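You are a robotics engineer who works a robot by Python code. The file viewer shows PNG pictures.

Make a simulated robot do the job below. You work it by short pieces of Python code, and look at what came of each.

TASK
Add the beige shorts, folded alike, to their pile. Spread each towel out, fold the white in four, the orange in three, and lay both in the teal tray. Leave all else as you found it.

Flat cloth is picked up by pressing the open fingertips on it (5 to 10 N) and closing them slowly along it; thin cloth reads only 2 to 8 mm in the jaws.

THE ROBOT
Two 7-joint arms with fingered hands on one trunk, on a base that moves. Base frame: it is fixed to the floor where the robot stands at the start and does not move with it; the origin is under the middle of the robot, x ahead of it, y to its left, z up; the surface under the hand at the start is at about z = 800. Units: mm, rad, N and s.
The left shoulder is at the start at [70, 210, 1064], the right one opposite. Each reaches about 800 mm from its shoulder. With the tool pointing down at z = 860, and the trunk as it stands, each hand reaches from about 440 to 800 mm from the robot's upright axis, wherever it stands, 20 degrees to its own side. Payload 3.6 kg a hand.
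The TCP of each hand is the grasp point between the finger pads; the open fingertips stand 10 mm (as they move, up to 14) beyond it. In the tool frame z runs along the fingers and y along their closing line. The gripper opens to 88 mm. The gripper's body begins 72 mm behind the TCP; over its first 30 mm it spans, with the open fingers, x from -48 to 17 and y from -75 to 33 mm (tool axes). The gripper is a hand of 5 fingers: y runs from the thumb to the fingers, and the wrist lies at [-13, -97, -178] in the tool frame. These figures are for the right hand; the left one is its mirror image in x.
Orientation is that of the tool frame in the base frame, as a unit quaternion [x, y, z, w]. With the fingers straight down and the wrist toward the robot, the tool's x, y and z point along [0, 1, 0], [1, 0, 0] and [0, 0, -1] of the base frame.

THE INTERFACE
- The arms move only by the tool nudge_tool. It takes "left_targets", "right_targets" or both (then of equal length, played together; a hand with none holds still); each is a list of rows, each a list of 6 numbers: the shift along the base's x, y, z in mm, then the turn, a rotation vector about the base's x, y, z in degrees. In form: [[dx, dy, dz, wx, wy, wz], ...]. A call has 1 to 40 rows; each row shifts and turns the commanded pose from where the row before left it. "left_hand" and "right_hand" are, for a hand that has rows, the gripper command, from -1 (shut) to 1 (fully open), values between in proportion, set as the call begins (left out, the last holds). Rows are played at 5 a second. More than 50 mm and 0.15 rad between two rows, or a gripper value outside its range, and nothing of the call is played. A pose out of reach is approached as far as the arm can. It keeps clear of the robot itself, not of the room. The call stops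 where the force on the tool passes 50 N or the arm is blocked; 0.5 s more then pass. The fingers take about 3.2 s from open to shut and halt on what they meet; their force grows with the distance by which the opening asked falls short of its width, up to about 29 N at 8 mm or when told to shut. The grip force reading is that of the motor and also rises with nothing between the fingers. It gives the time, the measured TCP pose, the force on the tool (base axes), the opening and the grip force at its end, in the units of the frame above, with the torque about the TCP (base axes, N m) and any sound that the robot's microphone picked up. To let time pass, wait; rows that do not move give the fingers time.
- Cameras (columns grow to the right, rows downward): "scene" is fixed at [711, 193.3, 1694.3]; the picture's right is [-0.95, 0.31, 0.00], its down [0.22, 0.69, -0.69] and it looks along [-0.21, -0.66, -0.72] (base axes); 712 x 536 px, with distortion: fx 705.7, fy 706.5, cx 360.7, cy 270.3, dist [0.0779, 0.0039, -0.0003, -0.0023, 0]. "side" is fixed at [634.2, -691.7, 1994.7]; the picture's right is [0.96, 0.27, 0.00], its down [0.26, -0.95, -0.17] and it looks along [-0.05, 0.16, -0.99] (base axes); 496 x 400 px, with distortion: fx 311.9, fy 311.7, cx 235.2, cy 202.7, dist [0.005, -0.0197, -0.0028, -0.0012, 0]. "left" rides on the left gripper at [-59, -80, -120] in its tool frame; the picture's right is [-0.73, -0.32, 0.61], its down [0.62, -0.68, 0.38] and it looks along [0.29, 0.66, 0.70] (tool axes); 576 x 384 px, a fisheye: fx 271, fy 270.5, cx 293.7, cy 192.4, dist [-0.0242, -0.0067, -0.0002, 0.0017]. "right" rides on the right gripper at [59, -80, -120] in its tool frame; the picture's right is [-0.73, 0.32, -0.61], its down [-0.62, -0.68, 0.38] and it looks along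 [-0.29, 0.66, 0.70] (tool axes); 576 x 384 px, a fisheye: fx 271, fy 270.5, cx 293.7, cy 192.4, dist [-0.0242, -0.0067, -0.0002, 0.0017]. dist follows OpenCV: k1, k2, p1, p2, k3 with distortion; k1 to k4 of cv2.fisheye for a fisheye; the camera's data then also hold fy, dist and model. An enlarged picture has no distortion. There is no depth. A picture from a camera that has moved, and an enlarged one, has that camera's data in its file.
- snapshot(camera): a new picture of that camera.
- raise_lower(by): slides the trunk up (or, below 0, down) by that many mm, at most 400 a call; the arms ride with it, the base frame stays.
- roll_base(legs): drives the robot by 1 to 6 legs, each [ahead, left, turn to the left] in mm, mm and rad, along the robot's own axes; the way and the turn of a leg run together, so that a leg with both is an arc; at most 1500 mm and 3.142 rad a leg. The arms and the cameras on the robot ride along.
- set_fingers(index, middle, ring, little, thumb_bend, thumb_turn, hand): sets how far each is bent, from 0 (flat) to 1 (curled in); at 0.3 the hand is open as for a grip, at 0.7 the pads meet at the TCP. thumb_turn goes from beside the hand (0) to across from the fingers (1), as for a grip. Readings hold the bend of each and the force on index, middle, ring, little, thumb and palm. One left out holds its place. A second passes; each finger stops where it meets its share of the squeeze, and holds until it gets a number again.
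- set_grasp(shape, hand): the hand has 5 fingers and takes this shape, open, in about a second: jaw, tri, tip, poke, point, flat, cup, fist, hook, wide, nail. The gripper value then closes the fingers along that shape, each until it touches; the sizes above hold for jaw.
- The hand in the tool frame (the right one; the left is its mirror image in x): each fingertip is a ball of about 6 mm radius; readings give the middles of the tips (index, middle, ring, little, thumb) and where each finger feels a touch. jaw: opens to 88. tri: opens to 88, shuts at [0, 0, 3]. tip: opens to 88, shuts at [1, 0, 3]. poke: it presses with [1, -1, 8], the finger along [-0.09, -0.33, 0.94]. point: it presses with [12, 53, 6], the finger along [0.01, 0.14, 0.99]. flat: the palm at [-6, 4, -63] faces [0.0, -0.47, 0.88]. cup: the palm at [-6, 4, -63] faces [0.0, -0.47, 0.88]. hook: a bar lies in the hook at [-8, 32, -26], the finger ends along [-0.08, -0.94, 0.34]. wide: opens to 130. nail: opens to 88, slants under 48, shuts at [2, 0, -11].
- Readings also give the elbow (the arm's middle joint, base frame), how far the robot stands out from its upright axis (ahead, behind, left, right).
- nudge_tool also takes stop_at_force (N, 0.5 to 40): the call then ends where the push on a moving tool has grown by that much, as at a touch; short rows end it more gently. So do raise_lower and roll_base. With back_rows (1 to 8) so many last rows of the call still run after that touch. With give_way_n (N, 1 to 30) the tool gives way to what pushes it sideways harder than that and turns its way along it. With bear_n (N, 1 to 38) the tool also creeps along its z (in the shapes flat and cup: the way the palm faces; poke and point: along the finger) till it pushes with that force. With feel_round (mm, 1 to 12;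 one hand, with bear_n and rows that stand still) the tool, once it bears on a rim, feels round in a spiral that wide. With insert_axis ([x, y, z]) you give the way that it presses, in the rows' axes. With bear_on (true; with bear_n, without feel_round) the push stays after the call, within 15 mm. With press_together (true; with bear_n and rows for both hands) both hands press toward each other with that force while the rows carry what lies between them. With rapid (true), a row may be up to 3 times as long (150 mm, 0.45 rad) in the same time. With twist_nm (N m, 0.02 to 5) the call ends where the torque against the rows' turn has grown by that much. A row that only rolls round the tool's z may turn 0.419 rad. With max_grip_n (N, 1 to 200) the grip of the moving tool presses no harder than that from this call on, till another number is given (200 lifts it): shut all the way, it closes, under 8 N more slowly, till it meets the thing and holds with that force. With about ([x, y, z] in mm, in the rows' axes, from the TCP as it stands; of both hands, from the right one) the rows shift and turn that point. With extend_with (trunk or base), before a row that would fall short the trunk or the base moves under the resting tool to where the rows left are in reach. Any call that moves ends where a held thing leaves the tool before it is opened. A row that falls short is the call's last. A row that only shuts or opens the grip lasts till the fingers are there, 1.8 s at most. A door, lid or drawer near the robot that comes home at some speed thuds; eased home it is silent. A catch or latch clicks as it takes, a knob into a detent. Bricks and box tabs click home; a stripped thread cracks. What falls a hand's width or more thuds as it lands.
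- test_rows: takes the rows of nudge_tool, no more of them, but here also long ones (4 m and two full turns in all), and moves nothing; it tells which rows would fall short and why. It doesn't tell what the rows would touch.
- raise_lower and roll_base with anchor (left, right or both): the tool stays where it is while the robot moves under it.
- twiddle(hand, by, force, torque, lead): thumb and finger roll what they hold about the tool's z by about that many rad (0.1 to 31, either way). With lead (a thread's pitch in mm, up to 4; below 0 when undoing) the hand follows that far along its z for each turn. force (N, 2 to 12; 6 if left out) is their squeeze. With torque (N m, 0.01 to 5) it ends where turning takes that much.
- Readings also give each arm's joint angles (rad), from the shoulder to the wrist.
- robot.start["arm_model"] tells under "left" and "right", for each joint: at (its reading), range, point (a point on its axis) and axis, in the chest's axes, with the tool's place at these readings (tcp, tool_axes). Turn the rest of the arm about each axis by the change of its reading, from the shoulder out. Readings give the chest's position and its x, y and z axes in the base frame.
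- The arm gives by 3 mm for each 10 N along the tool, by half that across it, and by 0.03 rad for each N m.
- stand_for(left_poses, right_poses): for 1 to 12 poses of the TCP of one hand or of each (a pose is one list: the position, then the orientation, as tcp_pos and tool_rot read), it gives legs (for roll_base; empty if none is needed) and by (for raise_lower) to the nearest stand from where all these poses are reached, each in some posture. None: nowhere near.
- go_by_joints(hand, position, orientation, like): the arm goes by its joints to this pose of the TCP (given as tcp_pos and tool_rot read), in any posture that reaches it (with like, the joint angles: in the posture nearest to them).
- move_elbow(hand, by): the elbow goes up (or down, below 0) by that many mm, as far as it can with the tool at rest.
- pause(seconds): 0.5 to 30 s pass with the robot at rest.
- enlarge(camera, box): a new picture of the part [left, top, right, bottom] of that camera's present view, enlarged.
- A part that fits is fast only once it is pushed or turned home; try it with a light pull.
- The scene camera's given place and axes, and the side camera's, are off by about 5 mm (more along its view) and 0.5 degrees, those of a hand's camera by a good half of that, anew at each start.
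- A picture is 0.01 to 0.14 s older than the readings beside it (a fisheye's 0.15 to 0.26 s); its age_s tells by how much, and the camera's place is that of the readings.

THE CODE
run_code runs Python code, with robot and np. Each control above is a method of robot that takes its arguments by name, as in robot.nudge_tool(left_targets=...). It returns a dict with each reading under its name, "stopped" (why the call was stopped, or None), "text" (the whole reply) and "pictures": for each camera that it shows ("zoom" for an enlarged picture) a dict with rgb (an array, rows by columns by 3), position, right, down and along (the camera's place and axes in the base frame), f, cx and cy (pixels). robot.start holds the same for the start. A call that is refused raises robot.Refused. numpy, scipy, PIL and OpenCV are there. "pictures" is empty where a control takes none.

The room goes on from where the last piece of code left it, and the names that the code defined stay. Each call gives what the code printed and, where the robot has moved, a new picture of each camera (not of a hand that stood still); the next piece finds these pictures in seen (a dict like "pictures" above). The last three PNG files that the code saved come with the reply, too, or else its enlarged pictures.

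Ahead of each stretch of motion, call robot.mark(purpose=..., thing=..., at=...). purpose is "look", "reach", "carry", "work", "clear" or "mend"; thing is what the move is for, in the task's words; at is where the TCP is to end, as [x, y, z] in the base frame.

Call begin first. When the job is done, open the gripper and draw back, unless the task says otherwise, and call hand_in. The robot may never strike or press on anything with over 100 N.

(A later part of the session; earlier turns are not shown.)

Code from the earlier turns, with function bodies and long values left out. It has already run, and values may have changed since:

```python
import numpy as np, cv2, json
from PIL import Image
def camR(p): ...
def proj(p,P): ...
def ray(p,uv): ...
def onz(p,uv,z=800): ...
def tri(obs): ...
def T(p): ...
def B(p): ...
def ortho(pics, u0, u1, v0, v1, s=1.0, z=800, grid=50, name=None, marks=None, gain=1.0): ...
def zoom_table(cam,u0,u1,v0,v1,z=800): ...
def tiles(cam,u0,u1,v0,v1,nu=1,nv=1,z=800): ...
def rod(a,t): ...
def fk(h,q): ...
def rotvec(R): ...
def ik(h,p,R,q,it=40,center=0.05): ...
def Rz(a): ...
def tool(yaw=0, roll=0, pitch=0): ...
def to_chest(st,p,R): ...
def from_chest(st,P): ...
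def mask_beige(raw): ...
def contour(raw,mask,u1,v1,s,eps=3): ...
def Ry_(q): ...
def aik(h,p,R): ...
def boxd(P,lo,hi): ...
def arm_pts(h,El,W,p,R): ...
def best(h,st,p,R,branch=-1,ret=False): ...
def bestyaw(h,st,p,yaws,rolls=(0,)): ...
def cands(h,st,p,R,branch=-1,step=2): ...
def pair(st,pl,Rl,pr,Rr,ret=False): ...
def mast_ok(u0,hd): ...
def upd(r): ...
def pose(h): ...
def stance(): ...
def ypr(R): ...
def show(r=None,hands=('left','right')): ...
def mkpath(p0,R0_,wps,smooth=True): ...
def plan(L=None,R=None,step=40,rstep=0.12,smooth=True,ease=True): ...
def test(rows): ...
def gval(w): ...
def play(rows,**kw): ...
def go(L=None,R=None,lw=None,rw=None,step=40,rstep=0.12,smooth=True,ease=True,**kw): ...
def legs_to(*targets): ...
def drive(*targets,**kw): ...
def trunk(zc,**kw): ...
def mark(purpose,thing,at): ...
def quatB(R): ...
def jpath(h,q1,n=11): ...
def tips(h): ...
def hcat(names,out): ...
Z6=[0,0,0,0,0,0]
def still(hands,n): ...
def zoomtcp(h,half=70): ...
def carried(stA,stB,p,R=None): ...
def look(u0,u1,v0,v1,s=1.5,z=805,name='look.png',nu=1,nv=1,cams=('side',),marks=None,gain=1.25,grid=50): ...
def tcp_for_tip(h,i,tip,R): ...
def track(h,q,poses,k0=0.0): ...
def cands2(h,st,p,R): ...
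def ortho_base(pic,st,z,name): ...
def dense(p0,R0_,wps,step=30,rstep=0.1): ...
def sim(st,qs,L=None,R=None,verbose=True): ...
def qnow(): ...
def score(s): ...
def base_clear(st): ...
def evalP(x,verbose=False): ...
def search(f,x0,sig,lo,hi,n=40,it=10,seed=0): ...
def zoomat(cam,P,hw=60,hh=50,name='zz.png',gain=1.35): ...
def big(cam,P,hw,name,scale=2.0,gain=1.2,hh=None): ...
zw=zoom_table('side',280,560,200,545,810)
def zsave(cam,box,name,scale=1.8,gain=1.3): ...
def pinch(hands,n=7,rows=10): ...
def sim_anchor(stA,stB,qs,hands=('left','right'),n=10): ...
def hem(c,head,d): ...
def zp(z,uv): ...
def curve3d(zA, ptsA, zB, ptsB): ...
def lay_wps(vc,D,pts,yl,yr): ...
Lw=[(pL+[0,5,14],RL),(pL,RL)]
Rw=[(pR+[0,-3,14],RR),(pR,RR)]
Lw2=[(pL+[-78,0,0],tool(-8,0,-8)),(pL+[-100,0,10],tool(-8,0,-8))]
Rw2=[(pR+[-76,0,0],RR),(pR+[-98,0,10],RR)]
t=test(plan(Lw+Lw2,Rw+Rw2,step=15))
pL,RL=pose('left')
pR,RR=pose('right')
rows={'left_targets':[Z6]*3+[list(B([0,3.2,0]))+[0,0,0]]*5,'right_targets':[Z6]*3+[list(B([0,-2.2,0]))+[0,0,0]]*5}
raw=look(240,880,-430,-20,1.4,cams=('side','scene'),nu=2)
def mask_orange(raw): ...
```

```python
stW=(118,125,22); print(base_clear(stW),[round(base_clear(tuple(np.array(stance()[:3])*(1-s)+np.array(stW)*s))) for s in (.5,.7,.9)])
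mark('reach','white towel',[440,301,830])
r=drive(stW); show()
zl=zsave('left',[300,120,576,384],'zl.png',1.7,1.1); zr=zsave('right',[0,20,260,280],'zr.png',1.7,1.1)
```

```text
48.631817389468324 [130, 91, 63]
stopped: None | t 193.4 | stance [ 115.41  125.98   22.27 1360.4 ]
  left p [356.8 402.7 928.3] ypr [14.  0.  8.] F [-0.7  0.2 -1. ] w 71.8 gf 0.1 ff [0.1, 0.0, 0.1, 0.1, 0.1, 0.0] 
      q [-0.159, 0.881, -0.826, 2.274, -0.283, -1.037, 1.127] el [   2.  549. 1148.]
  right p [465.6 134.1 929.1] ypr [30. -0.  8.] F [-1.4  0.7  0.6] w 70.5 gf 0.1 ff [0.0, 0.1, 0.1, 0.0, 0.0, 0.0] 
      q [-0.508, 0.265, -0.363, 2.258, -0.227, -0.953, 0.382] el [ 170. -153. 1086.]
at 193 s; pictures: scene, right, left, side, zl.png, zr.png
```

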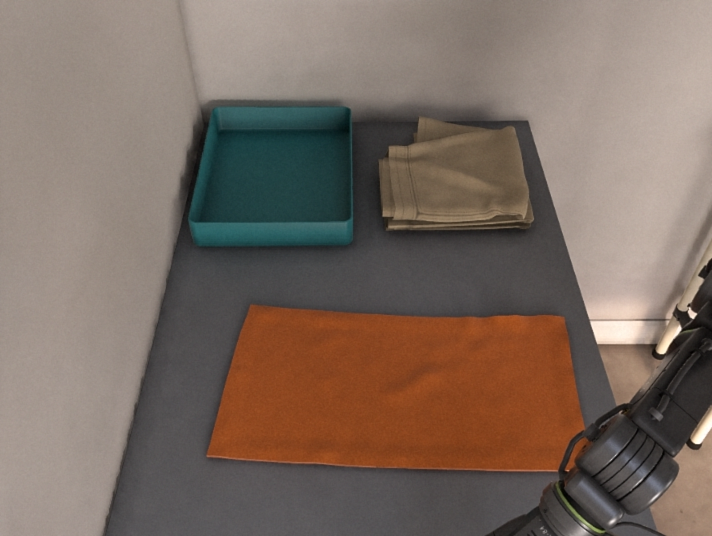

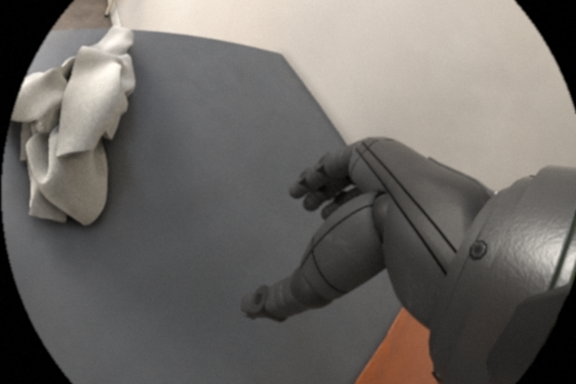

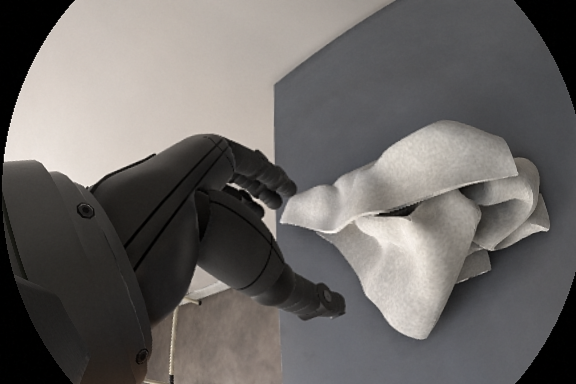

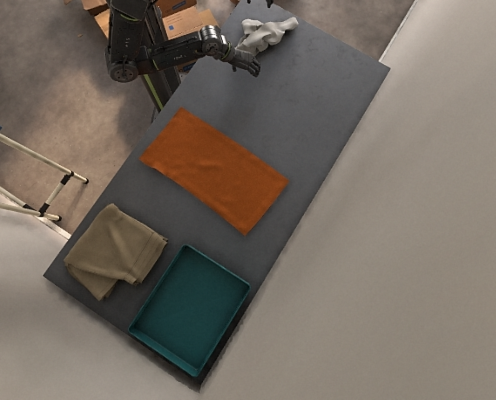

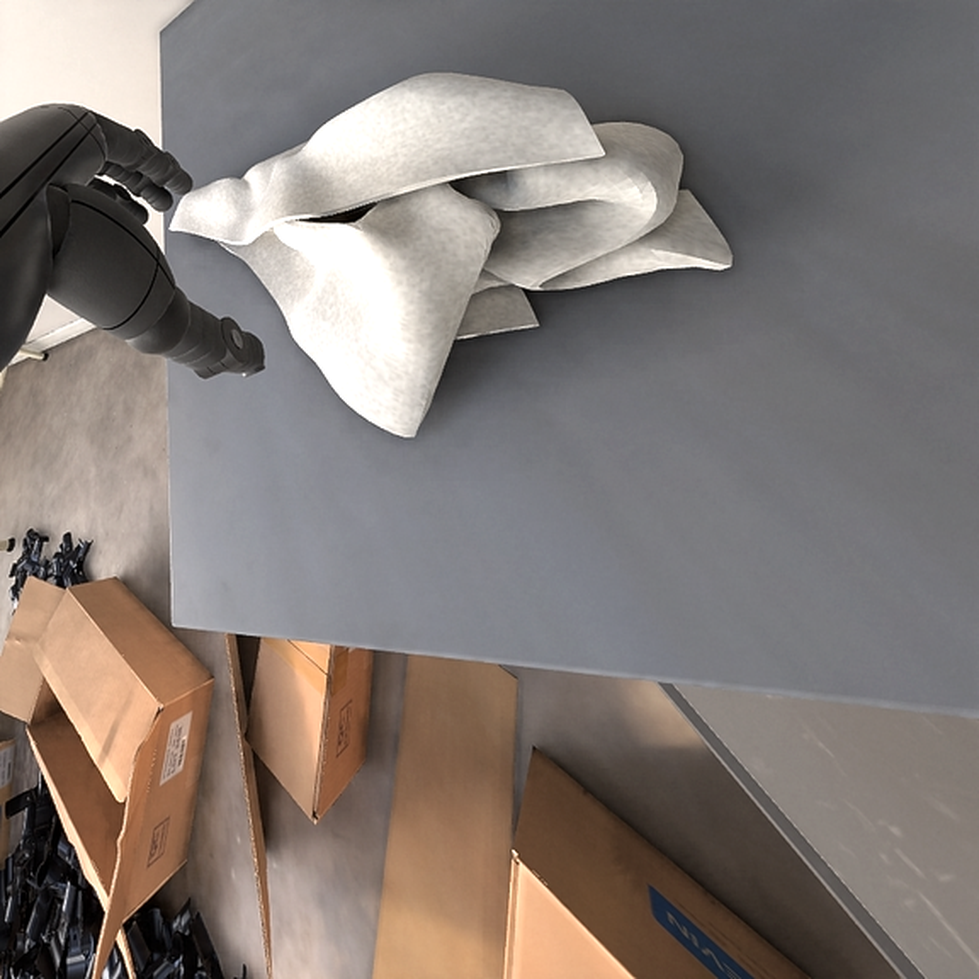

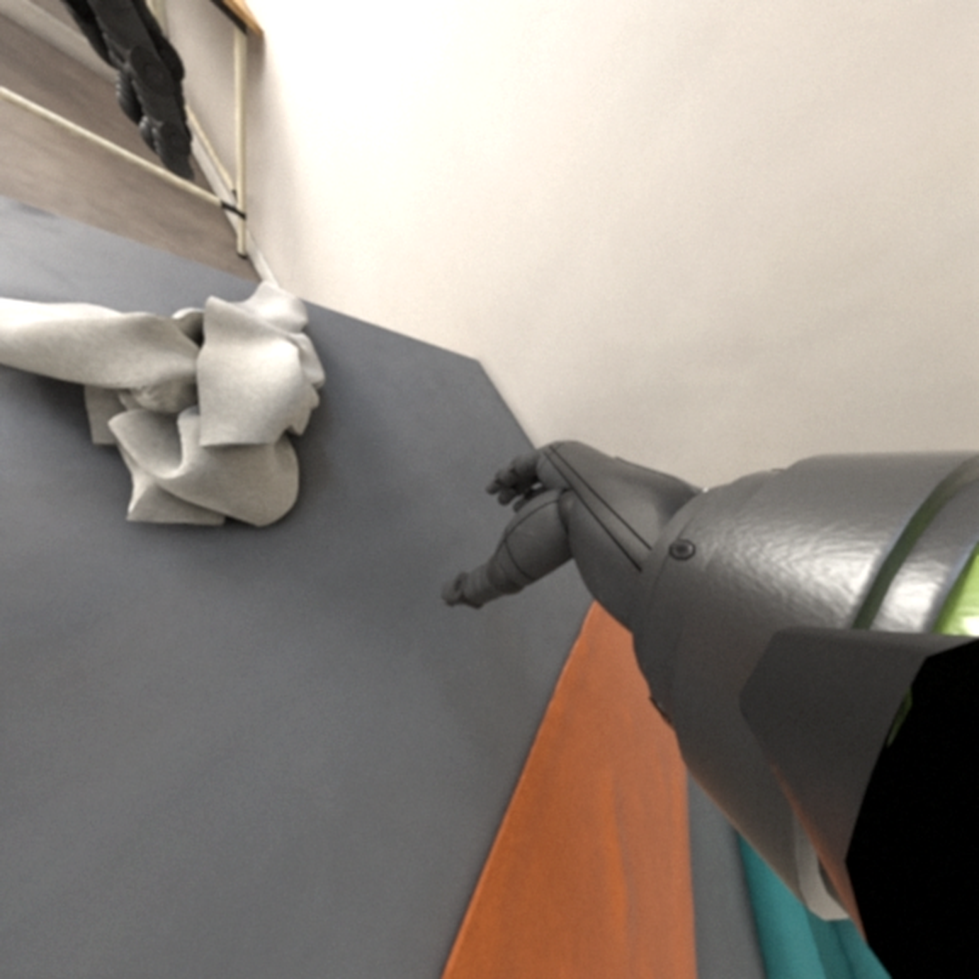

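```python
za=zsave('left',[425,105,565,245],'a.png',1.5,0.95); zb=zsave('left',[265,150,385,270],'b.png',1.5,0.95)
zc_=zsave('right',[15,20,145,150],'c.png',1.3,0.95); zd=zsave('right',[15,110,135,235],'d.png',1.3,0.95); hcat(['c.png','d.png'],'cd.png')
```

```text
at 193 s; pictures: a.png, b.png, cd.png
```

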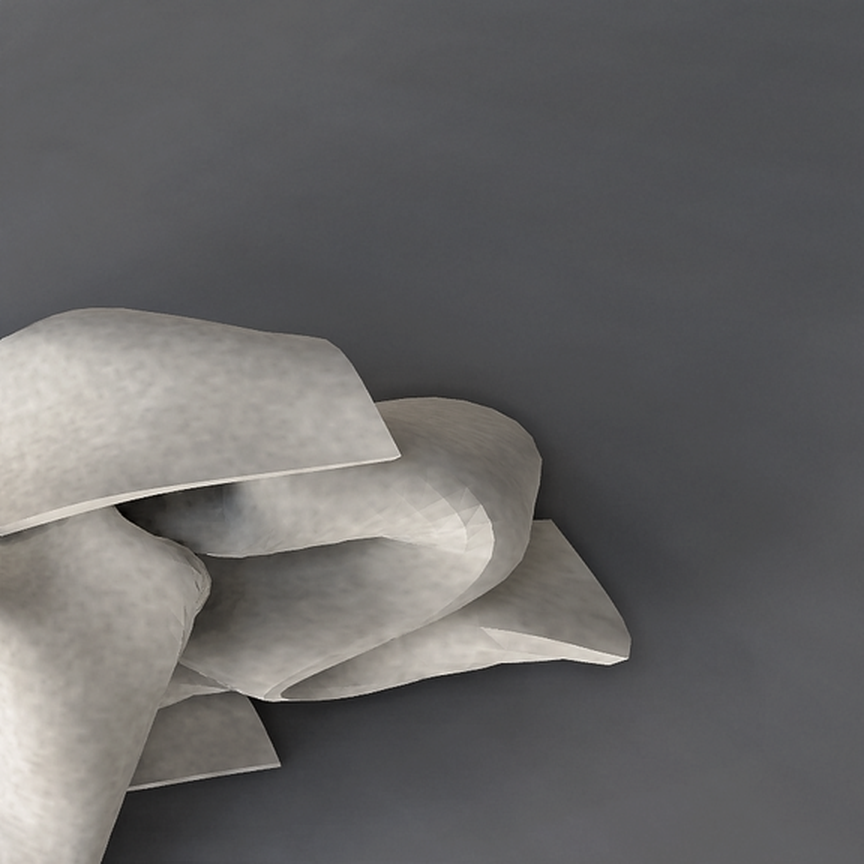

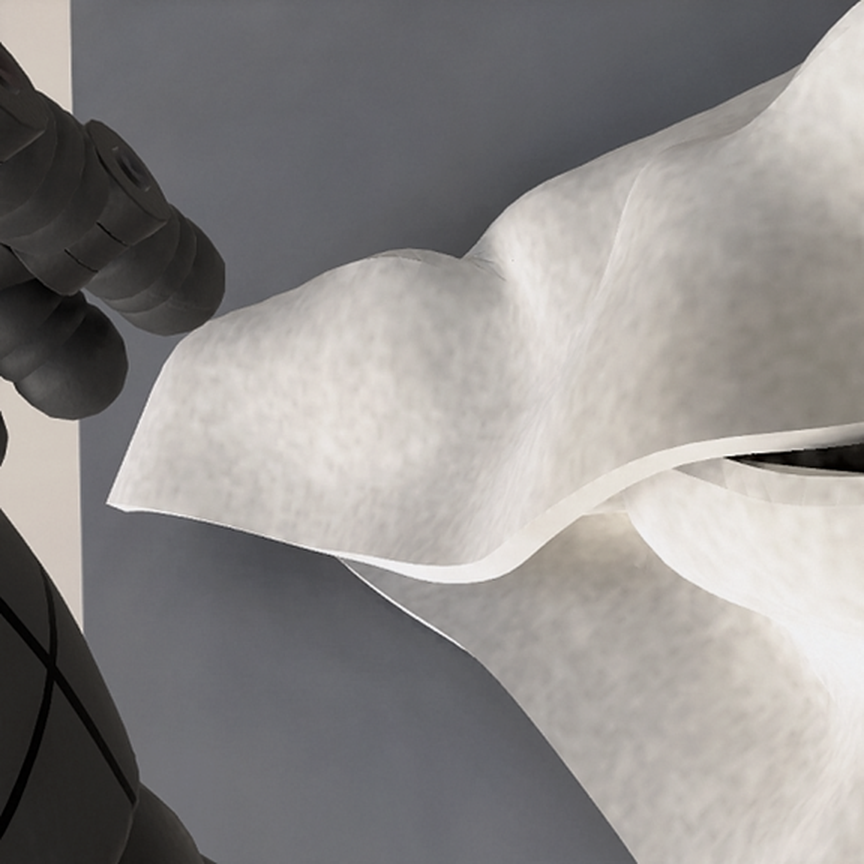

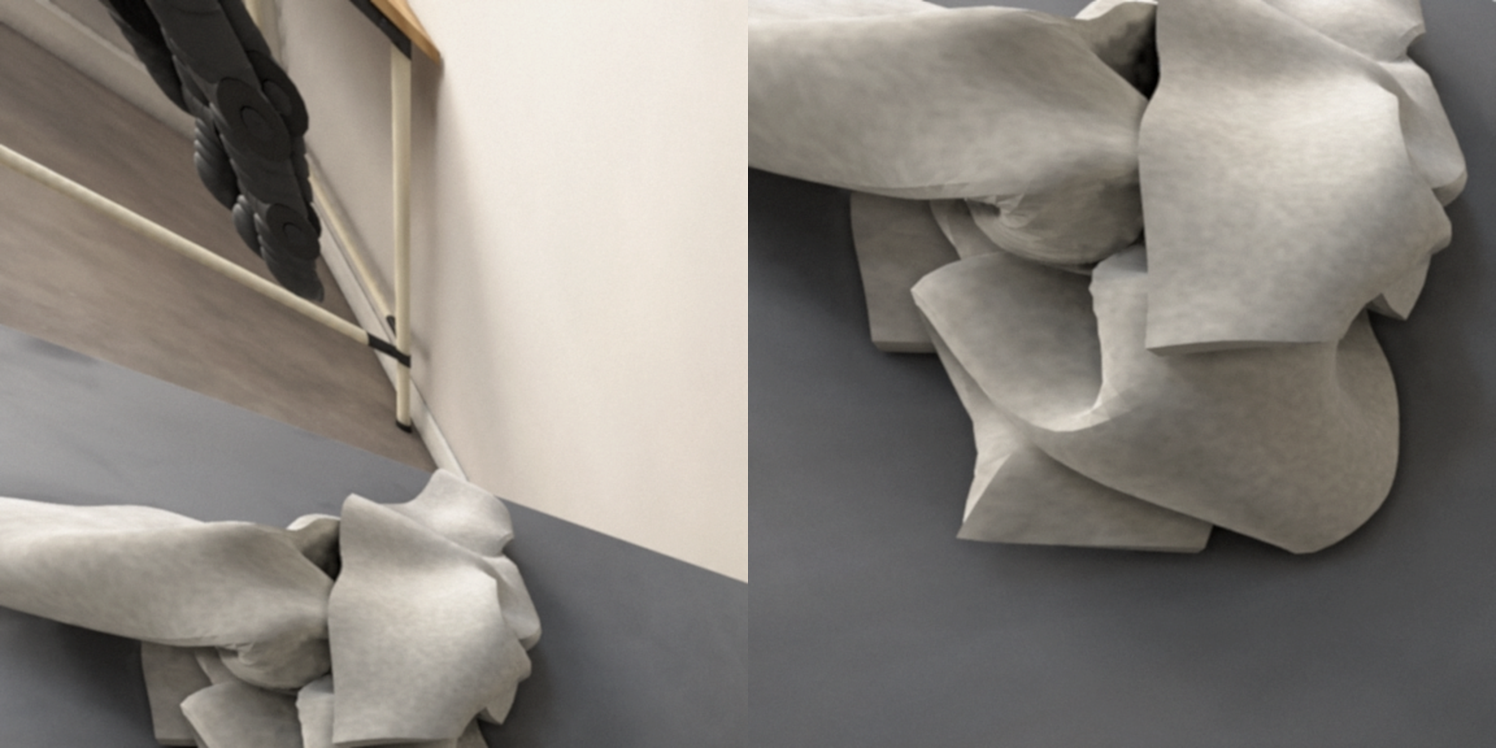

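```python
zw=dict(zw,scale=1.0)
def sidept(u,v): return (zw,proj(zw,B([u,v,805])))
X,e=tri([zp(za,(399,457)),zp(zd,(399,348))]); P_=T(X); print('P',P_,e)
X,e=tri([zp(za,(399,457)),zp(zd,(399,348)),sidept(353,290.5)]); print('P+side',T(X),e)
X,e=tri([zp(za,(328,340)),zp(zd,(1337-749,342))]); print('P2',T(X),e)
X,e=tri([zp(zb,(108,503)),sidept(478,521)]); Q_=T(X); print('Q',Q_,e)
X,e=tri([zp(zb,(108,503)),zp(zc_,(443,469))]); print('Q r',T(X),e)
X,e=tri([zp(zb,(180,340)),sidept(507,497)]); print('Q2',T(X),e)
X,e=tri([zp(za,(280,767)),zp(zd,(872-749,345))]); print('C low',T(X),e)
X,e=tri([zp(za,(629,658)),zp(zd,(958-749,538))]); print('C3',T(X),e)
X,e=tri([zp(za,(551,520)),zp(zd,(1205-749,548))]); print('C4',T(X),e)
sp=[proj(zw,B([u,v,805])) for u,v in [(353,291),(356,320),(359,350),(372,378),(379,400),(382,422),(400,445),(425,458),(450,482),(462,505),(478,521)]]
zl2=dict(zl)
c=curve3d(zl2,[(560,161),(500,169),(450,178),(400,195),(350,210),(300,217),(270,230),(245,243),(205,236)],zw,sp); print(c)
cc=np.vstack([P_,c[:,:3],Q_]); print(np.linalg.norm(np.diff(cc,axis=0),axis=1).sum())
```

```text
P [368.85 261.98 860.45] [0.6295247698136134, 0.6295247698136367]
P+side [370.63 261.1  856.33] [0.8903737750011788, 3.503361705772649, 3.2075713249656967]
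P2 [398.92 256.62 866.13] [0.0010656046943171662, 0.0010656046942558147]
Q [480.61 514.82 816.58] [2.648173768728053, 2.648173768727867]
Q r [471.15 508.39 825.51] [2.1023247797754236, 2.1023247797753033]
Q2 [509.2  493.1  816.24] [4.034858592488821, 4.03485859248889]
C low [331.86 306.53 803.52] [0.6423437160679445, 0.6423437160679316]
C3 [334.49 246.15 814.4 ] [0.39197184086858666, 0.3919718408686248]
C4 [368.27 233.66 806.63] [0.5094857521390979, 0.5094857521390052]
[[375.01 272.37 858.08   0.01]
 [379.05 290.28 862.96   0.03]
 [382.43 307.48 866.7    0.29]
 [387.85 327.92 860.89   0.08]
 [394.4  352.54 856.22   0.14]
 [401.37 378.53 859.67   0.12]
 [408.93 402.73 849.52   0.16]
 [421.57 432.77 829.77   0.01]
 [455.37 477.93 815.34   0.13]]
292.5464410119278
at 193 s; pictures: none, as the robot has not moved
```

```python
X,e=tri([zp(za,(487,520)),zp(zd,(1060-749,428))]); print('ridge tip',T(X),e)
X,e=tri([zp(za,(385,537)),zp(zd,(1102-749,395))]); print('ridge2',T(X),e)
X,e=tri([zp(za,(215,555)),zp(zd,(1092-749,280))]); print('ridge3',T(X),e)
X,e=tri([zp(za,(268,698)),zp(zd,(914-749,290))]); print('ridge4',T(X),e)
TQ=np.array([482,483,824.]); TP=np.array([392,278,863.])
res=[]
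for hd in (5,15,25,35,45):
  for u0 in (20,50,80,115):
    for v0 in (-40,0,40,80,125):
      bc=base_clear((u0,v0,hd))
      if bc<25: continue
      for zc in (1200,1280,1360):
        for yl,yr,pr_ in ((-35,20,45),(-35,35,45),(-25,10,50)):
            res.append((pair((u0,v0,hd,zc),TQ,tool(yl,0,42),TP,tool(yr,0,pr_)),(u0,v0,hd,zc),yl,yr,pr_,round(bc)))
res.sort(reverse=True)
for r in res[:12]: print(round(r[0],2),r[1:])
for zc in (1200,1280,1360):
  for yl,yr,pr_ in ((-35,20,45),(-35,35,45),(-25,10,50)):
    s,d=pair(stance()[:3]+(zc,),TQ,tool(yl,0,42),TP,tool(yr,0,pr_),True); print(zc,yl,yr,round(s,2),d and (d['ql'],d['qr']))
```

```text
ridge tip [355.21 254.24 844.96] [2.6761135143864876, 2.67611351438635]
ridge2 [362.34 266.35 837.36] [2.2694114111186705, 2.269411411118669]
ridge3 [367.99 294.87 844.82] [2.8238675282003336, 2.823867528200145]
ridge4 [341.06 302.56 829.  ] [0.12146481650657655, 0.12146481650660897]
0.19 ((115, 40, 5, 1280), -35, 35, 45, 91)
0.19 ((115, 40, 5, 1280), -35, 20, 45, 91)
0.19 ((115, 40, 5, 1200), -35, 35, 45, 91)
0.19 ((115, 40, 5, 1200), -35, 20, 45, 91)
0.19 ((115, 0, 15, 1200), -35, 35, 45, 108)
0.19 ((80, 40, 5, 1280), -35, 35, 45, 61)
0.19 ((80, 40, 5, 1280), -35, 20, 45, 61)
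0.19 ((80, 40, 5, 1200), -35, 35, 45, 61)
0.19 ((80, 40, 5, 1200), -35, 20, 45, 61)
0.19 ((80, -40, 15, 1200), -35, 35, 45, 109)
0.19 ((50, 40, 5, 1280), -35, 35, 45, 35)
0.19 ((50, 40, 5, 1280), -35, 20, 45, 35)
1200 -35 20 0.19 (array([-0.01,  0.62, -0.18,  1.57,  2.02, -0.85, -1.55]), array([-0.71, -0.14, -0.77,  2.  , -1.95, -0.65,  1.46]))
1200 -35 35 0.19 (array([-0.01,  0.62, -0.18,  1.57,  2.02, -0.85, -1.55]), array([-0.8 , -0.16, -0.6 ,  2.12, -1.86, -0.19,  1.36]))
1200 -25 10 0.12 (array([-0.12,  0.55, -0.1 ,  1.69,  1.87, -0.68, -1.44]), array([-0.72, -0.26, -0.75,  1.84, -2.27, -0.83,  1.71]))
1280 -35 20 0.19 (array([ 0.06,  0.24,  0.16,  1.24,  1.69, -1.2 , -1.75]), array([-0.64, -0.16, -0.66,  1.71, -2.2 , -0.68,  1.84]))
1280 -35 35 0.19 (array([ 0.06,  0.24,  0.16,  1.24,  1.69, -1.2 , -1.75]), array([-0.66, -0.07, -0.57,  1.83, -2.34, -0.35,  2.  ]))
1280 -25 10 0.12 (array([ 0.03, -0.04,  0.49,  1.37,  1.37, -1.28, -1.71]), array([-0.62, -0.28, -0.63,  1.54, -2.4 , -0.91,  2.  ]))
1360 -35 20 0.15 (array([ 0.25,  0.25,  0.05,  0.68,  1.86, -1.22, -2.15]), array([-0.53, -0.23, -0.52,  1.35, -2.49, -0.77,  2.22]))
1360 -35 35 0.15 (array([ 0.25,  0.25,  0.05,  0.68,  1.86, -1.22, -2.15]), array([-0.52, -0.06, -0.56,  1.47, -2.56, -0.54,  2.34]))
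1360 -25 10 0.12 (array([ 0.18, -0.01,  0.59,  0.9 ,  1.39, -1.28, -2.07]), array([-0.39, -0.23, -0.67,  1.13, -2.3 , -1.13,  2.17]))
at 193 s; pictures: none, as the robot has not moved
```

```python
def hv(a): return np.array([np.cos(np.radians(a)),np.sin(np.radians(a)),0])
for st in (stance()[:3]+(1260,),(100,70,15,1260),(90,50,12,1260),(70,30,15,1260)):
  for yr in (40,55):
    RQ=tool(-35,0,42); RP=tool(yr,0,45)
    q=sim_anchor(stance(),stance()[:3]+(st[3],),qnow())
    print(st,yr,round(base_clear(st)),round(q['left_err']),round(q['right_err']))
    s=sim(st,q,[(TQ-45*hv(-35)+[0,0,70],RQ),(TQ-45*hv(-35),RQ),(TQ,RQ),([500,470,900],tool(-30,0,45)),([620,380,1150],tool(-10,0,55))],[(TP-50*hv(yr)+[0,0,50],RP),(TP-50*hv(yr),RP),(TP,RP),([430,250,920],RP),([600,135,1150],tool(45,0,55))])
```

```text
(np.float64(115.40892465835911), np.float64(125.97662524929454), np.float64(22.270141258611996), 1260) 40 46 19 13
   left {'err': 0.0, 'mg': 0.05, 'j': 4, 'q4min': 1.34, 'chest': 68, 'vmin': 418, 'vmax': 634, 'zmin': 891, 'el': [191.0, 522.0, 1023.0], 'q': [0.48, 0.47, -0.53, 2.11, 0.28, -0.64, 0.41]}
   right {'err': 16.3, 'mg': 0.0, 'j': 4, 'q4min': 1.94, 'chest': -7, 'vmin': -255, 'vmax': 143, 'zmin': 920, 'el': [348.0, -255.0, 1058.0], 'q': [-0.14, 0.86, -0.04, 2.51, 0.2, -0.53, 0.69]}
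   gap 156
(np.float64(115.40892465835911), np.float64(125.97662524929454), np.float64(22.270141258611996), 1260) 55 46 19 13
   left {'err': 0.0, 'mg': 0.05, 'j': 4, 'q4min': 1.34, 'chest': 68, 'vmin': 418, 'vmax': 634, 'zmin': 891, 'el': [191.0, 522.0, 1023.0], 'q': [0.48, 0.47, -0.53, 2.11, 0.28, -0.64, 0.41]}
   right {'err': 12.8, 'mg': 0.0, 'j': 4, 'q4min': 1.99, 'chest': 22, 'vmin': -249, 'vmax': 112, 'zmin': 920, 'el': [343.0, -249.0, 1050.0], 'q': [-0.14, 0.82, -0.02, 2.51, 0.25, -0.54, 0.61]}
   gap 162
(100, 70, 15, 1260) 40 60 19 13
   left {'err': 0.0, 'mg': 0.05, 'j': 4, 'q4min': 1.16, 'chest': 74, 'vmin': 353, 'vmax': 629, 'zmin': 891, 'el': [168.0, 540.0, 1086.0], 'q': [0.48, 0.87, -0.51, 2.09, 0.22, -0.45, 0.77]}
   right {'err': 0.0, 'mg': 0.01, 'j': 2, 'q4min': 1.75, 'chest': 22, 'vmin': -244, 'vmax': 143, 'zmin': 920, 'el': [363.0, -244.0, 1021.0], 'q': [0.31, 0.6, -0.49, 2.37, 0.14, -0.71, 0.57]}
   gap 158
(100, 70, 15, 1260) 55 60 19 13
   left {'err': 0.0, 'mg': 0.05, 'j': 4, 'q4min': 1.16, 'chest': 74, 'vmin': 353, 'vmax': 629, 'zmin': 891, 'el': [168.0, 540.0, 1086.0], 'q': [0.48, 0.87, -0.51, 2.09, 0.22, -0.45, 0.77]}
   right {'err': 0.0, 'mg': 0.01, 'j': 4, 'q4min': 1.81, 'chest': 23, 'vmin': -230, 'vmax': 112, 'zmin': 920, 'el': [353.0, -230.0, 1008.0], 'q': [0.27, 0.54, -0.43, 2.37, 0.2, -0.72, 0.46]}
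   gap 164
(90, 50, 12, 1260) 40 62 19 13
   left {'err': 0.0, 'mg': 0.05, 'j': 4, 'q4min': 1.06, 'chest': 76, 'vmin': 327, 'vmax': 629, 'zmin': 891, 'el': [160.0, 533.0, 1104.0], 'q': [0.43, 0.97, -0.46, 2.06, 0.2, -0.38, 0.86]}
   right {'err': 0.0, 'mg': 0.0, 'j': 2, 'q4min': 1.66, 'chest': 22, 'vmin': -231, 'vmax': 143, 'zmin': 920, 'el': [353.0, -231.0, 1009.0], 'q': [0.39, 0.45, -0.55, 2.27, 0.17, -0.72, 0.46]}
   gap 159
(90, 50, 12, 1260) 55 62 19 13
   left {'err': 0.0, 'mg': 0.05, 'j': 4, 'q4min': 1.06, 'chest': 76, 'vmin': 327, 'vmax': 629, 'zmin': 891, 'el': [160.0, 533.0, 1104.0], 'q': [0.43, 0.97, -0.46, 2.06, 0.2, -0.38, 0.86]}
   right {'err': 0.0, 'mg': 0.02, 'j': 4, 'q4min': 1.73, 'chest': 24, 'vmin': -224, 'vmax': 112, 'zmin': 920, 'el': [348.0, -224.0, 1004.0], 'q': [0.37, 0.42, -0.53, 2.27, 0.19, -0.73, 0.41]}
   gap 165
(70, 30, 15, 1260) 40 54 19 13
   left {'err': 0.0, 'mg': 0.06, 'j': 4, 'q4min': 0.85, 'chest': 78, 'vmin': 318, 'vmax': 629, 'zmin': 891, 'el': [151.0, 514.0, 1112.0], 'q': [0.62, 0.92, -0.62, 1.9, 0.3, -0.31, 0.77]}
   right {'err': 0.0, 'mg': 0.0, 'j': 2, 'q4min': 1.61, 'chest': 24, 'vmin': -218, 'vmax': 143, 'zmin': 920, 'el': [292.0, -136.0, 970.0], 'q': [0.25, 0.05, -0.25, 2.21, 0.39, -0.84, -0.14]}
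   gap 158
(70, 30, 15, 1260) 55 54 19 13
   left {'err': 0.0, 'mg': 0.06, 'j': 4, 'q4min': 0.85, 'chest': 78, 'vmin': 318, 'vmax': 629, 'zmin': 891, 'el': [151.0, 514.0, 1112.0], 'q': [0.62, 0.92, -0.62, 1.9, 0.3, -0.31, 0.77]}
   right {'err': 0.0, 'mg': 0.03, 'j': 4, 'q4min': 1.68, 'chest': 25, 'vmin': -225, 'vmax': 112, 'zmin': 920, 'el': [348.0, -225.0, 1006.0], 'q': [0.39, 0.41, -0.5, 2.21, 0.17, -0.72, 0.41]}
   gap 164
at 193 s; pictures: none, as the robot has not moved
```

```python
for st in (stance(),(110,90,15,1360),(110,100,22,1330)):
  for yr in (45,58):
    RQ=tool(-35,0,42); RP=tool(yr,0,45)
    print(np.round(st),yr,round(base_clear(st)))
    Lw=[(TQ-45*hv(-35)+[0,0,70],RQ),(TQ-45*hv(-35),RQ),(TQ,RQ),([500,470,900],tool(-30,0,45)),([620,400,1200],tool(-10,0,55))]
    Rw=[(TP-50*hv(yr)+[0,0,40],RP),(TP-50*hv(yr),RP),(TP,RP),([430,250,920],RP),([620,150,1200],tool(45,0,55))]
    s=sim(st,qnow(),Lw[:3],Rw[:3]); s=sim(st,qnow(),Lw,Rw)
    if st==stance(): t=test(plan(Lw,Rw))
```

```text
[ 115.  126.   22. 1360.] 45 46
   left {'err': 0.0, 'mg': 0.3, 'j': 4, 'q4min': 0.68, 'chest': 132, 'vmin': 414, 'vmax': 629, 'zmin': 891, 'el': [153.0, 501.0, 1098.0], 'q': [0.31, 0.46, -0.6, 0.68, -0.59, 1.04, 0.85]}
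   right {'err': 0.0, 'mg': 0.12, 'j': 2, 'q4min': 1.52, 'chest': 49, 'vmin': -153, 'vmax': 132, 'zmin': 920, 'el': [89.0, -13.0, 1105.0], 'q': [-0.62, -0.28, -0.2, 1.52, -0.74, 0.47, 0.27]}
   gap 161
   left {'err': 0.0, 'mg': 0.3, 'j': 4, 'q4min': 0.68, 'chest': 132, 'vmin': 414, 'vmax': 629, 'zmin': 891, 'el': [174.0, 598.0, 1196.0], 'q': [0.72, 0.8, -1.0, 2.02, -0.34, -0.46, 1.32]}
   right {'err': 0.0, 'mg': 0.11, 'j': 4, 'q4min': 1.52, 'chest': 49, 'vmin': -250, 'vmax': 132, 'zmin': 920, 'el': [348.0, -250.0, 1153.0], 'q': [-0.11, 0.85, -0.21, 2.4, -0.1, -0.44, 0.88]}
   gap 161
26 rows: every row is in reach
[ 115.  126.   22. 1360.] 58 46
   left {'err': 0.0, 'mg': 0.3, 'j': 4, 'q4min': 0.68, 'chest': 132, 'vmin': 414, 'vmax': 629, 'zmin': 891, 'el': [153.0, 501.0, 1098.0], 'q': [0.31, 0.46, -0.6, 0.68, -0.59, 1.04, 0.85]}
   right {'err': 0.0, 'mg': 0.28, 'j': 4, 'q4min': 1.56, 'chest': 108, 'vmin': -167, 'vmax': 107, 'zmin': 920, 'el': [150.0, -91.0, 1076.0], 'q': [-0.48, 0.06, -0.46, 1.56, -0.51, 0.34, 0.3]}
   gap 167
   left {'err': 0.0, 'mg': 0.3, 'j': 4, 'q4min': 0.68, 'chest': 132, 'vmin': 414, 'vmax': 629, 'zmin': 891, 'el': [174.0, 598.0, 1196.0], 'q': [0.72, 0.8, -1.0, 2.02, -0.34, -0.46, 1.32]}
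   right {'err': 0.0, 'mg': 0.11, 'j': 4, 'q4min': 1.56, 'chest': 94, 'vmin': -242, 'vmax': 107, 'zmin': 920, 'el': [341.0, -242.0, 1143.0], 'q': [-0.13, 0.8, -0.18, 2.4, -0.01, -0.44, 0.76]}
   gap 167
26 rows: every row is in reach
[ 110   90   15 1360] 45 59
   left {'err': 0.0, 'mg': 0.14, 'j': 6, 'q4min': 0.54, 'chest': 135, 'vmin': 368, 'vmax': 629, 'zmin': 891, 'el': [178.0, 469.0, 1101.0], 'q': [0.25, 0.49, -0.29, 0.56, -0.74, 1.19, 0.86]}
   right {'err': 0.0, 'mg': 0.09, 'j': 2, 'q4min': 1.39, 'chest': 69, 'vmin': -188, 'vmax': 132, 'zmin': 920, 'el': [89.0, -26.0, 1095.0], 'q': [-0.52, -0.31, -0.32, 1.39, -0.76, 0.42, 0.23]}
   gap 164
   left {'err': 0.0, 'mg': 0.14, 'j': 6, 'q4min': 0.54, 'chest': 135, 'vmin': 368, 'vmax': 629, 'zmin': 891, 'el': [166.0, 585.0, 1223.0], 'q': [0.58, 1.03, -0.86, 2.06, -0.46, -0.4, 1.54]}
   right {'err': 0.0, 'mg': 0.09, 'j': 2, 'q4min': 1.39, 'chest': 69, 'vmin': -245, 'vmax': 132, 'zmin': 920, 'el': [358.0, -245.0, 1124.0], 'q': [0.24, 0.67, -0.55, 2.27, -0.04, -0.52, 0.73]}
   gap 164
[ 110   90   15 1360] 58 59
   left {'err': 0.0, 'mg': 0.14, 'j': 6, 'q4min': 0.54, 'chest': 135, 'vmin': 368, 'vmax': 629, 'zmin': 891, 'el': [178.0, 469.0, 1101.0], 'q': [0.25, 0.49, -0.29, 0.56, -0.74, 1.19, 0.86]}
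   right {'err': 0.0, 'mg': 0.29, 'j': 4, 'q4min': 1.44, 'chest': 108, 'vmin': -197, 'vmax': 107, 'zmin': 920, 'el': [152.0, -102.0, 1063.0], 'q': [-0.33, 0.01, -0.62, 1.44, -0.48, 0.28, 0.26]}
   gap 169
   left {'err': 0.0, 'mg': 0.14, 'j': 6, 'q4min': 0.54, 'chest': 135, 'vmin': 368, 'vmax': 629, 'zmin': 891, 'el': [166.0, 585.0, 1223.0], 'q': [0.58, 1.03, -0.86, 2.06, -0.46, -0.4, 1.54]}
   right {'err': 0.0, 'mg': 0.24, 'j': 4, 'q4min': 1.44, 'chest': 89, 'vmin': -238, 'vmax': 107, 'zmin': 920, 'el': [351.0, -238.0, 1116.0], 'q': [0.21, 0.63, -0.51, 2.27, 0.02, -0.52, 0.64]}
   gap 169
[ 110  100   22 1330] 45 54
   left {'err': 0.0, 'mg': 0.29, 'j': 4, 'q4min': 0.81, 'chest': 131, 'vmin': 391, 'vmax': 629, 'zmin': 891, 'el': [136.0, 499.0, 1081.0], 'q': [0.31, 0.56, -0.64, 0.81, -0.55, 1.0, 0.93]}
   right {'err': 0.0, 'mg': 0.09, 'j': 2, 'q4min': 1.61, 'chest': 47, 'vmin': -177, 'vmax': 132, 'zmin': 920, 'el': [78.0, -30.0, 1079.0], 'q': [-0.63, -0.31, -0.27, 1.61, -0.8, 0.36, 0.31]}
   gap 162
   left {'err': 0.0, 'mg': 0.29, 'j': 4, 'q4min': 0.81, 'chest': 131, 'vmin': 391, 'vmax': 629, 'zmin': 891, 'el': [170.0, 592.0, 1201.0], 'q': [0.86, 0.89, -1.06, 2.01, -0.26, -0.44, 1.38]}
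   right {'err': 0.0, 'mg': 0.09, 'j': 4, 'q4min': 1.61, 'chest': 47, 'vmin': -249, 'vmax': 132, 'zmin': 920, 'el': [375.0, -249.0, 1114.0], 'q': [0.08, 0.8, -0.31, 2.42, 0.02, -0.59, 0.77]}
   gap 162
[ 110  100   22 1330] 58 54
   left {'err': 0.0, 'mg': 0.29, 'j': 4, 'q4min': 0.81, 'chest': 131, 'vmin': 391, 'vmax': 629, 'zmin': 891, 'el': [136.0, 499.0, 1081.0], 'q': [0.31, 0.56, -0.64, 0.81, -0.55, 1.0, 0.93]}
   right {'err': 0.0, 'mg': 0.27, 'j': 4, 'q4min': 1.65, 'chest': 105, 'vmin': -188, 'vmax': 107, 'zmin': 920, 'el': [149.0, -112.0, 1043.0], 'q': [-0.45, 0.05, -0.52, 1.65, -0.52, 0.21, 0.31]}
   gap 167
   left {'err': 0.0, 'mg': 0.29, 'j': 4, 'q4min': 0.81, 'chest': 131, 'vmin': 391, 'vmax': 629, 'zmin': 891, 'el': [170.0, 592.0, 1201.0], 'q': [0.86, 0.89, -1.06, 2.01, -0.26, -0.44, 1.38]}
   right {'err': 0.0, 'mg': 0.1, 'j': 4, 'q4min': 1.65, 'chest': 78, 'vmin': -242, 'vmax': 107, 'zmin': 920, 'el': [369.0, -242.0, 1105.0], 'q': [0.07, 0.76, -0.28, 2.42, 0.07, -0.59, 0.69]}
   gap 167
at 193 s; pictures: scene, side
```

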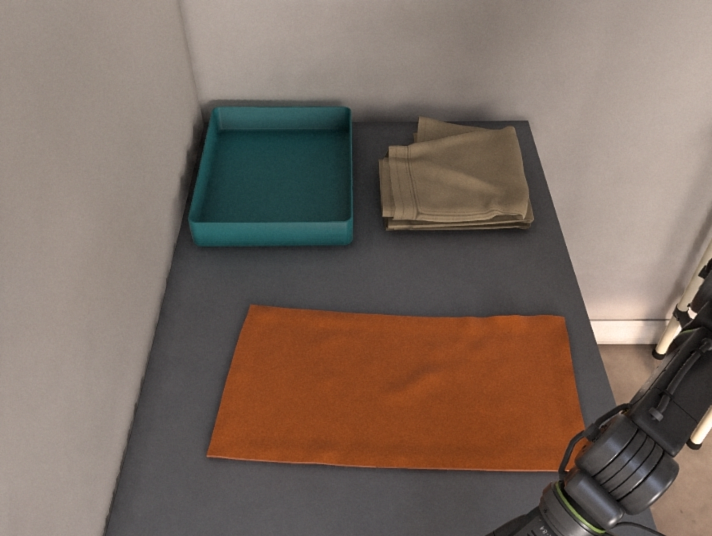

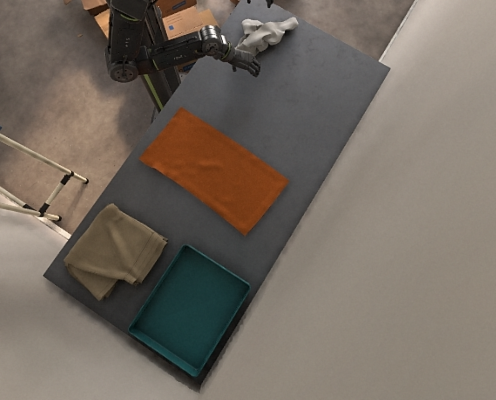

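```python
yr=58; RQ=tool(-35,0,42); RP=tool(yr,0,45)
Lw=[(TQ-55*hv(-35)+[0,0,75],tool(-25,0,34)),(TQ-45*hv(-35)+[0,0,6],RQ)]
Rw=[(TP-75*hv(yr)+[15,-15,45],tool(50,0,35)),(TP-50*hv(yr)+[0,0,4],RP)]
rows=plan(Lw,Rw,step=28); t=test(rows)
if 'fall short' not in t:
    mark('reach','white towel',TP)
    r=play(rows,left_hand=gval(38),right_hand=gval(38)); show(); print(np.array(tips('left')),np.array(tips('right')))
    zL=zoomtcp('left',75); zR=zoomtcp('right',75); hcat(['left_z.png','right_z.png'],'ab.png')
```

```text
11 rows: every row is in reach
stopped: None | t 197.1 | stance [ 115.41  125.98   22.27 1360.4 ]
  left p [445.4 509.2 830.3] ypr [-35.   0.  42.] F [-1.2  1.   0.1] w 37.5 gf 0.1 ff [0.0, 0.0, 0.0, 0.1, 0.0, 0.0] 
      q [0.258, 0.599, -0.716, 0.777, -0.405, 1.044, 0.799] el [ 121.  525. 1111.]
  right p [365.1 234.8 867.6] ypr [58.  0. 45.] F [-4.   1.4  0.4] w 38.0 gf 0.0 ff [0.1, 0.0, 0.1, 0.0, 0.0, 0.1] 
      q [-0.618, 0.106, -0.401, 1.656, -0.569, 0.403, 0.353] el [ 121. -121. 1095.]
[[458.7  493.78 844.55]
 [468.22 504.69 844.34]
 [473.8  516.9  846.75]
 [476.96 531.03 856.33]
 [431.55 518.67 811.43]] [[370.9  254.62 882.79]
 [383.12 246.99 883.18]
 [394.73 238.58 885.69]
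 [402.26 225.49 893.83]
 [356.24 221.14 847.67]]
at 197 s; pictures: scene, right, left, side, ab.png
```

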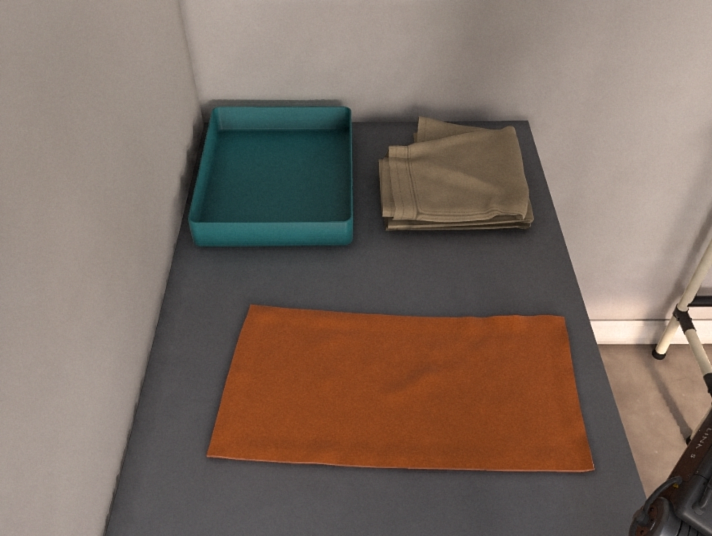

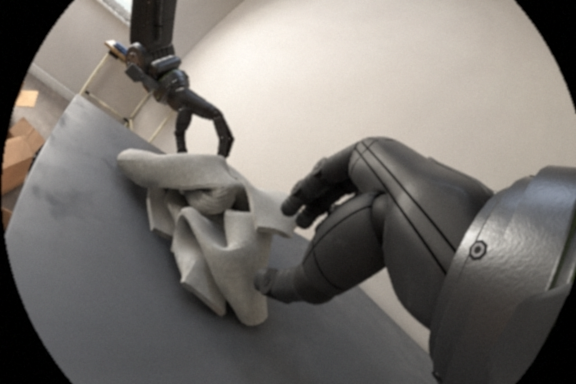

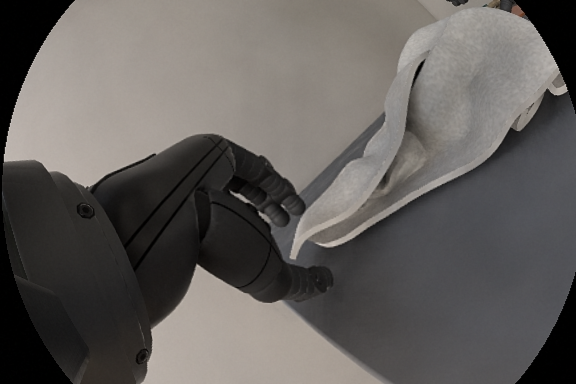

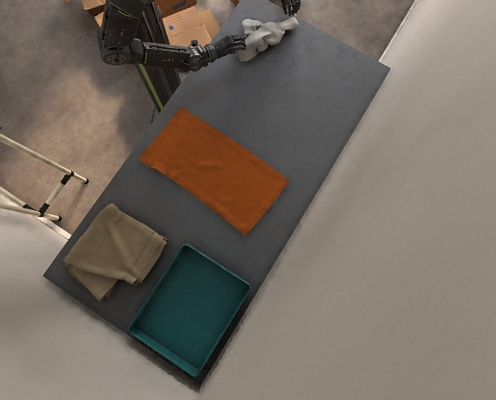

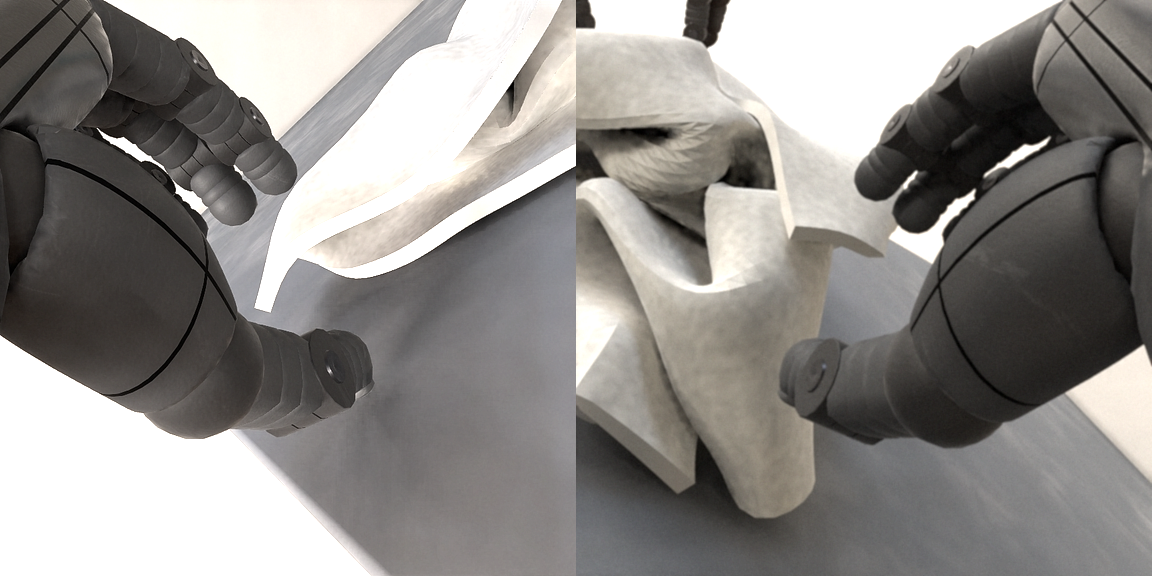

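```python
zL['scale']=1.0; zR['scale']=1.0
X,e=tri([zp(zb,(110,505)),zp(zL,(263,308))]); Q_=T(X); print('Q',Q_,e)
X,e=tri([zp(za,(399,457)),zp(zR,(217,232))]); P_=T(X); print('P',P_,e)
X,e=tri([zp(za,(328,340)),zp(zR,(306,250))]); print('P2',T(X),e)
print('top hem',curve3d(zb,[(160,515),(220,525),(280,540),(340,556),(400,570),(460,578),(540,530)],zL,[(263,305),(275,270),(295,245),(330,222),(380,203),(420,185),(455,160),(490,100),(530,40)]))
print('under hem',curve3d(zb,[(345,562),(400,605),(470,652)],zL,[(298,258),(325,270),(360,274),(400,258),(440,230),(500,198),(570,160)]))
print('lower ridge by P',curve3d(zR,[(135,185),(133,240),(130,285),(100,282)],za,[(205,552),(260,554),(330,542),(385,537),(440,545),(480,552),(490,560),(470,595),(400,635)]))
Image.fromarray(zL['rgb']).resize((1000,1000),Image.LANCZOS).save('a.png')
```

```text
Q [478.1  514.47 819.38] [0.7134167966564454, 0.7134167966565398]
P [369.85 262.03 857.93] [1.0231097472109703, 1.02310974721096]
P2 [397.63 257.65 866.43] [1.1190094603043486, 1.1190094603044511]
top hem [[463.87 496.61 826.93   0.07]
 [457.74 485.4  824.24   0.03]
 [451.66 475.45 820.67   0.06]
 [444.16 464.63 819.03   0.02]
 [431.04 448.97 826.44   0.04]
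 [423.82 437.81 829.82   1.08]
 [432.09 428.23 825.     4.16]]
under hem [[452.15 472.12 806.38   0.04]
 [439.41 462.46 806.02   0.09]
 [425.86 450.97 805.43   0.01]]
lower ridge by P [[342.76 267.07 857.04   0.  ]
 [370.39 285.11 836.95   0.01]
 [352.98 257.57 838.48   0.01]
 [349.35 261.86 834.43   0.03]]
at 197 s; pictures: a.png
```

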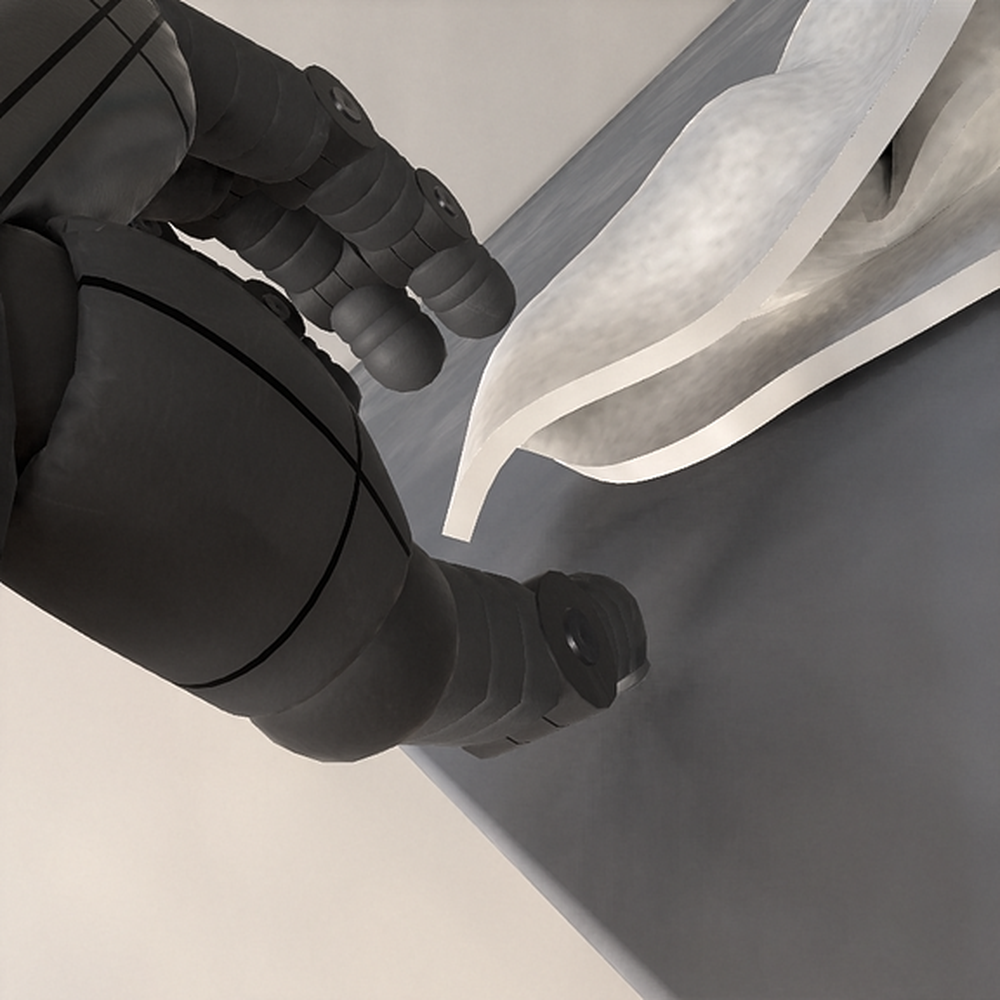

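```python
TQ=np.array([481.5,487,830.]); TP=np.array([391.5,277,867.])
r=go(L=[(TQ,RQ)],R=[(TP,RP)],step=9); show()
r=play(still(('left','right'),9),left_hand=-1,right_hand=-1); show(); print(r['left_fingertips'],r['right_fingertips'])
mark('work','white towel',[620,400,1200])
r=go(L=[([485,484,900],tool(-32,0,44))],R=[([402,268,925],tool(57,0,46))],step=16); show()
zL=zoomtcp('left',95); zR=zoomtcp('right',95); hcat(['left_z.png','right_z.png'],'ab.png')
```

```text
stopped: None | t 198.9 | stance [ 115.38  126.07   22.27 1360.4 ]
  left p [481.5 486.9 830.3] ypr [-35.   0.  42.] F [-1.8  0.6 -0.2] w 37.5 gf 0.0 ff [0.1, 0.0, 0.1, 0.1, 0.0, 0.0] 
      q [0.321, 0.527, -0.744, 0.744, -0.431, 0.991, 0.817] el [ 146.  514. 1106.]
  right p [391.8 277.2 866.4] ypr [58. -0. 45.] F [-3.1  1.3  0.9] w 38.0 gf 0.1 ff [0.1, 0.1, 0.0, 0.0, 0.0, 0.0] 
      q [-0.492, 0.047, -0.44, 1.573, -0.578, 0.351, 0.354] el [ 144.  -90. 1077.]
stopped: None | t 202.8 | stance [ 115.38  126.07   22.27 1360.4 ]
  left p [481.3 486.8 830.4] ypr [-35.   0.  42.] F [-1.7  0.3 -0.2] w 0.0 gf 29.0 ff [0.0, 0.0, 0.1, 0.1, 0.1, 0.0] 
      q [0.321, 0.527, -0.744, 0.744, -0.431, 0.991, 0.817] el [ 146.  514. 1106.]
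  right p [391.8 277.2 866.5] ypr [58. -0. 45.] F [-2.9  1.4  1.1] w 0.0 gf 29.2 ff [0.0, 0.0, 0.1, 0.0, 0.0, 0.0] 
      q [-0.49, 0.047, -0.44, 1.573, -0.578, 0.351, 0.354] el [ 144.  -90. 1077.]
[[-5.9, 5.0, 4.2], [9.6, 2.6, 3.8], [22.5, -2.1, -0.1], [36.2, -0.3, -9.9], [-0.5, -5.5, 4.3]] [[5.5, 5.3, 4.0], [-9.4, 5.3, 5.7], [-22.7, -1.4, 0.2], [-36.5, 0.6, -9.2], [0.3, -8.1, 3.8]]
stopped: None | t 204.4 | stance [ 115.38  126.07   22.27 1360.4 ]
  left p [484.8 484.  899.8] ypr [-32.  -0.  44.] F [-0.7  0.9  0.4] w 0.0 gf 29.0 ff [0.1, 0.0, 0.0, 0.0, 0.1, 0.0] 
      q [0.19, 0.719, -0.695, 1.222, -0.38, 0.733, 0.939] el [  91.  547. 1126.]
  right p [401.7 268.  925.5] ypr [57. -0. 46.] F [-3.8  2.4 -0.1] w 0.0 gf 28.6 ff [0.1, 0.0, 0.0, 0.0, 0.1, 0.0] 
      q [-0.534, 0.159, -0.501, 1.841, -0.567, 0.164, 0.421] el [ 146. -125. 1085.]
at 204 s; pictures: scene, right, left, side, ab.png
```

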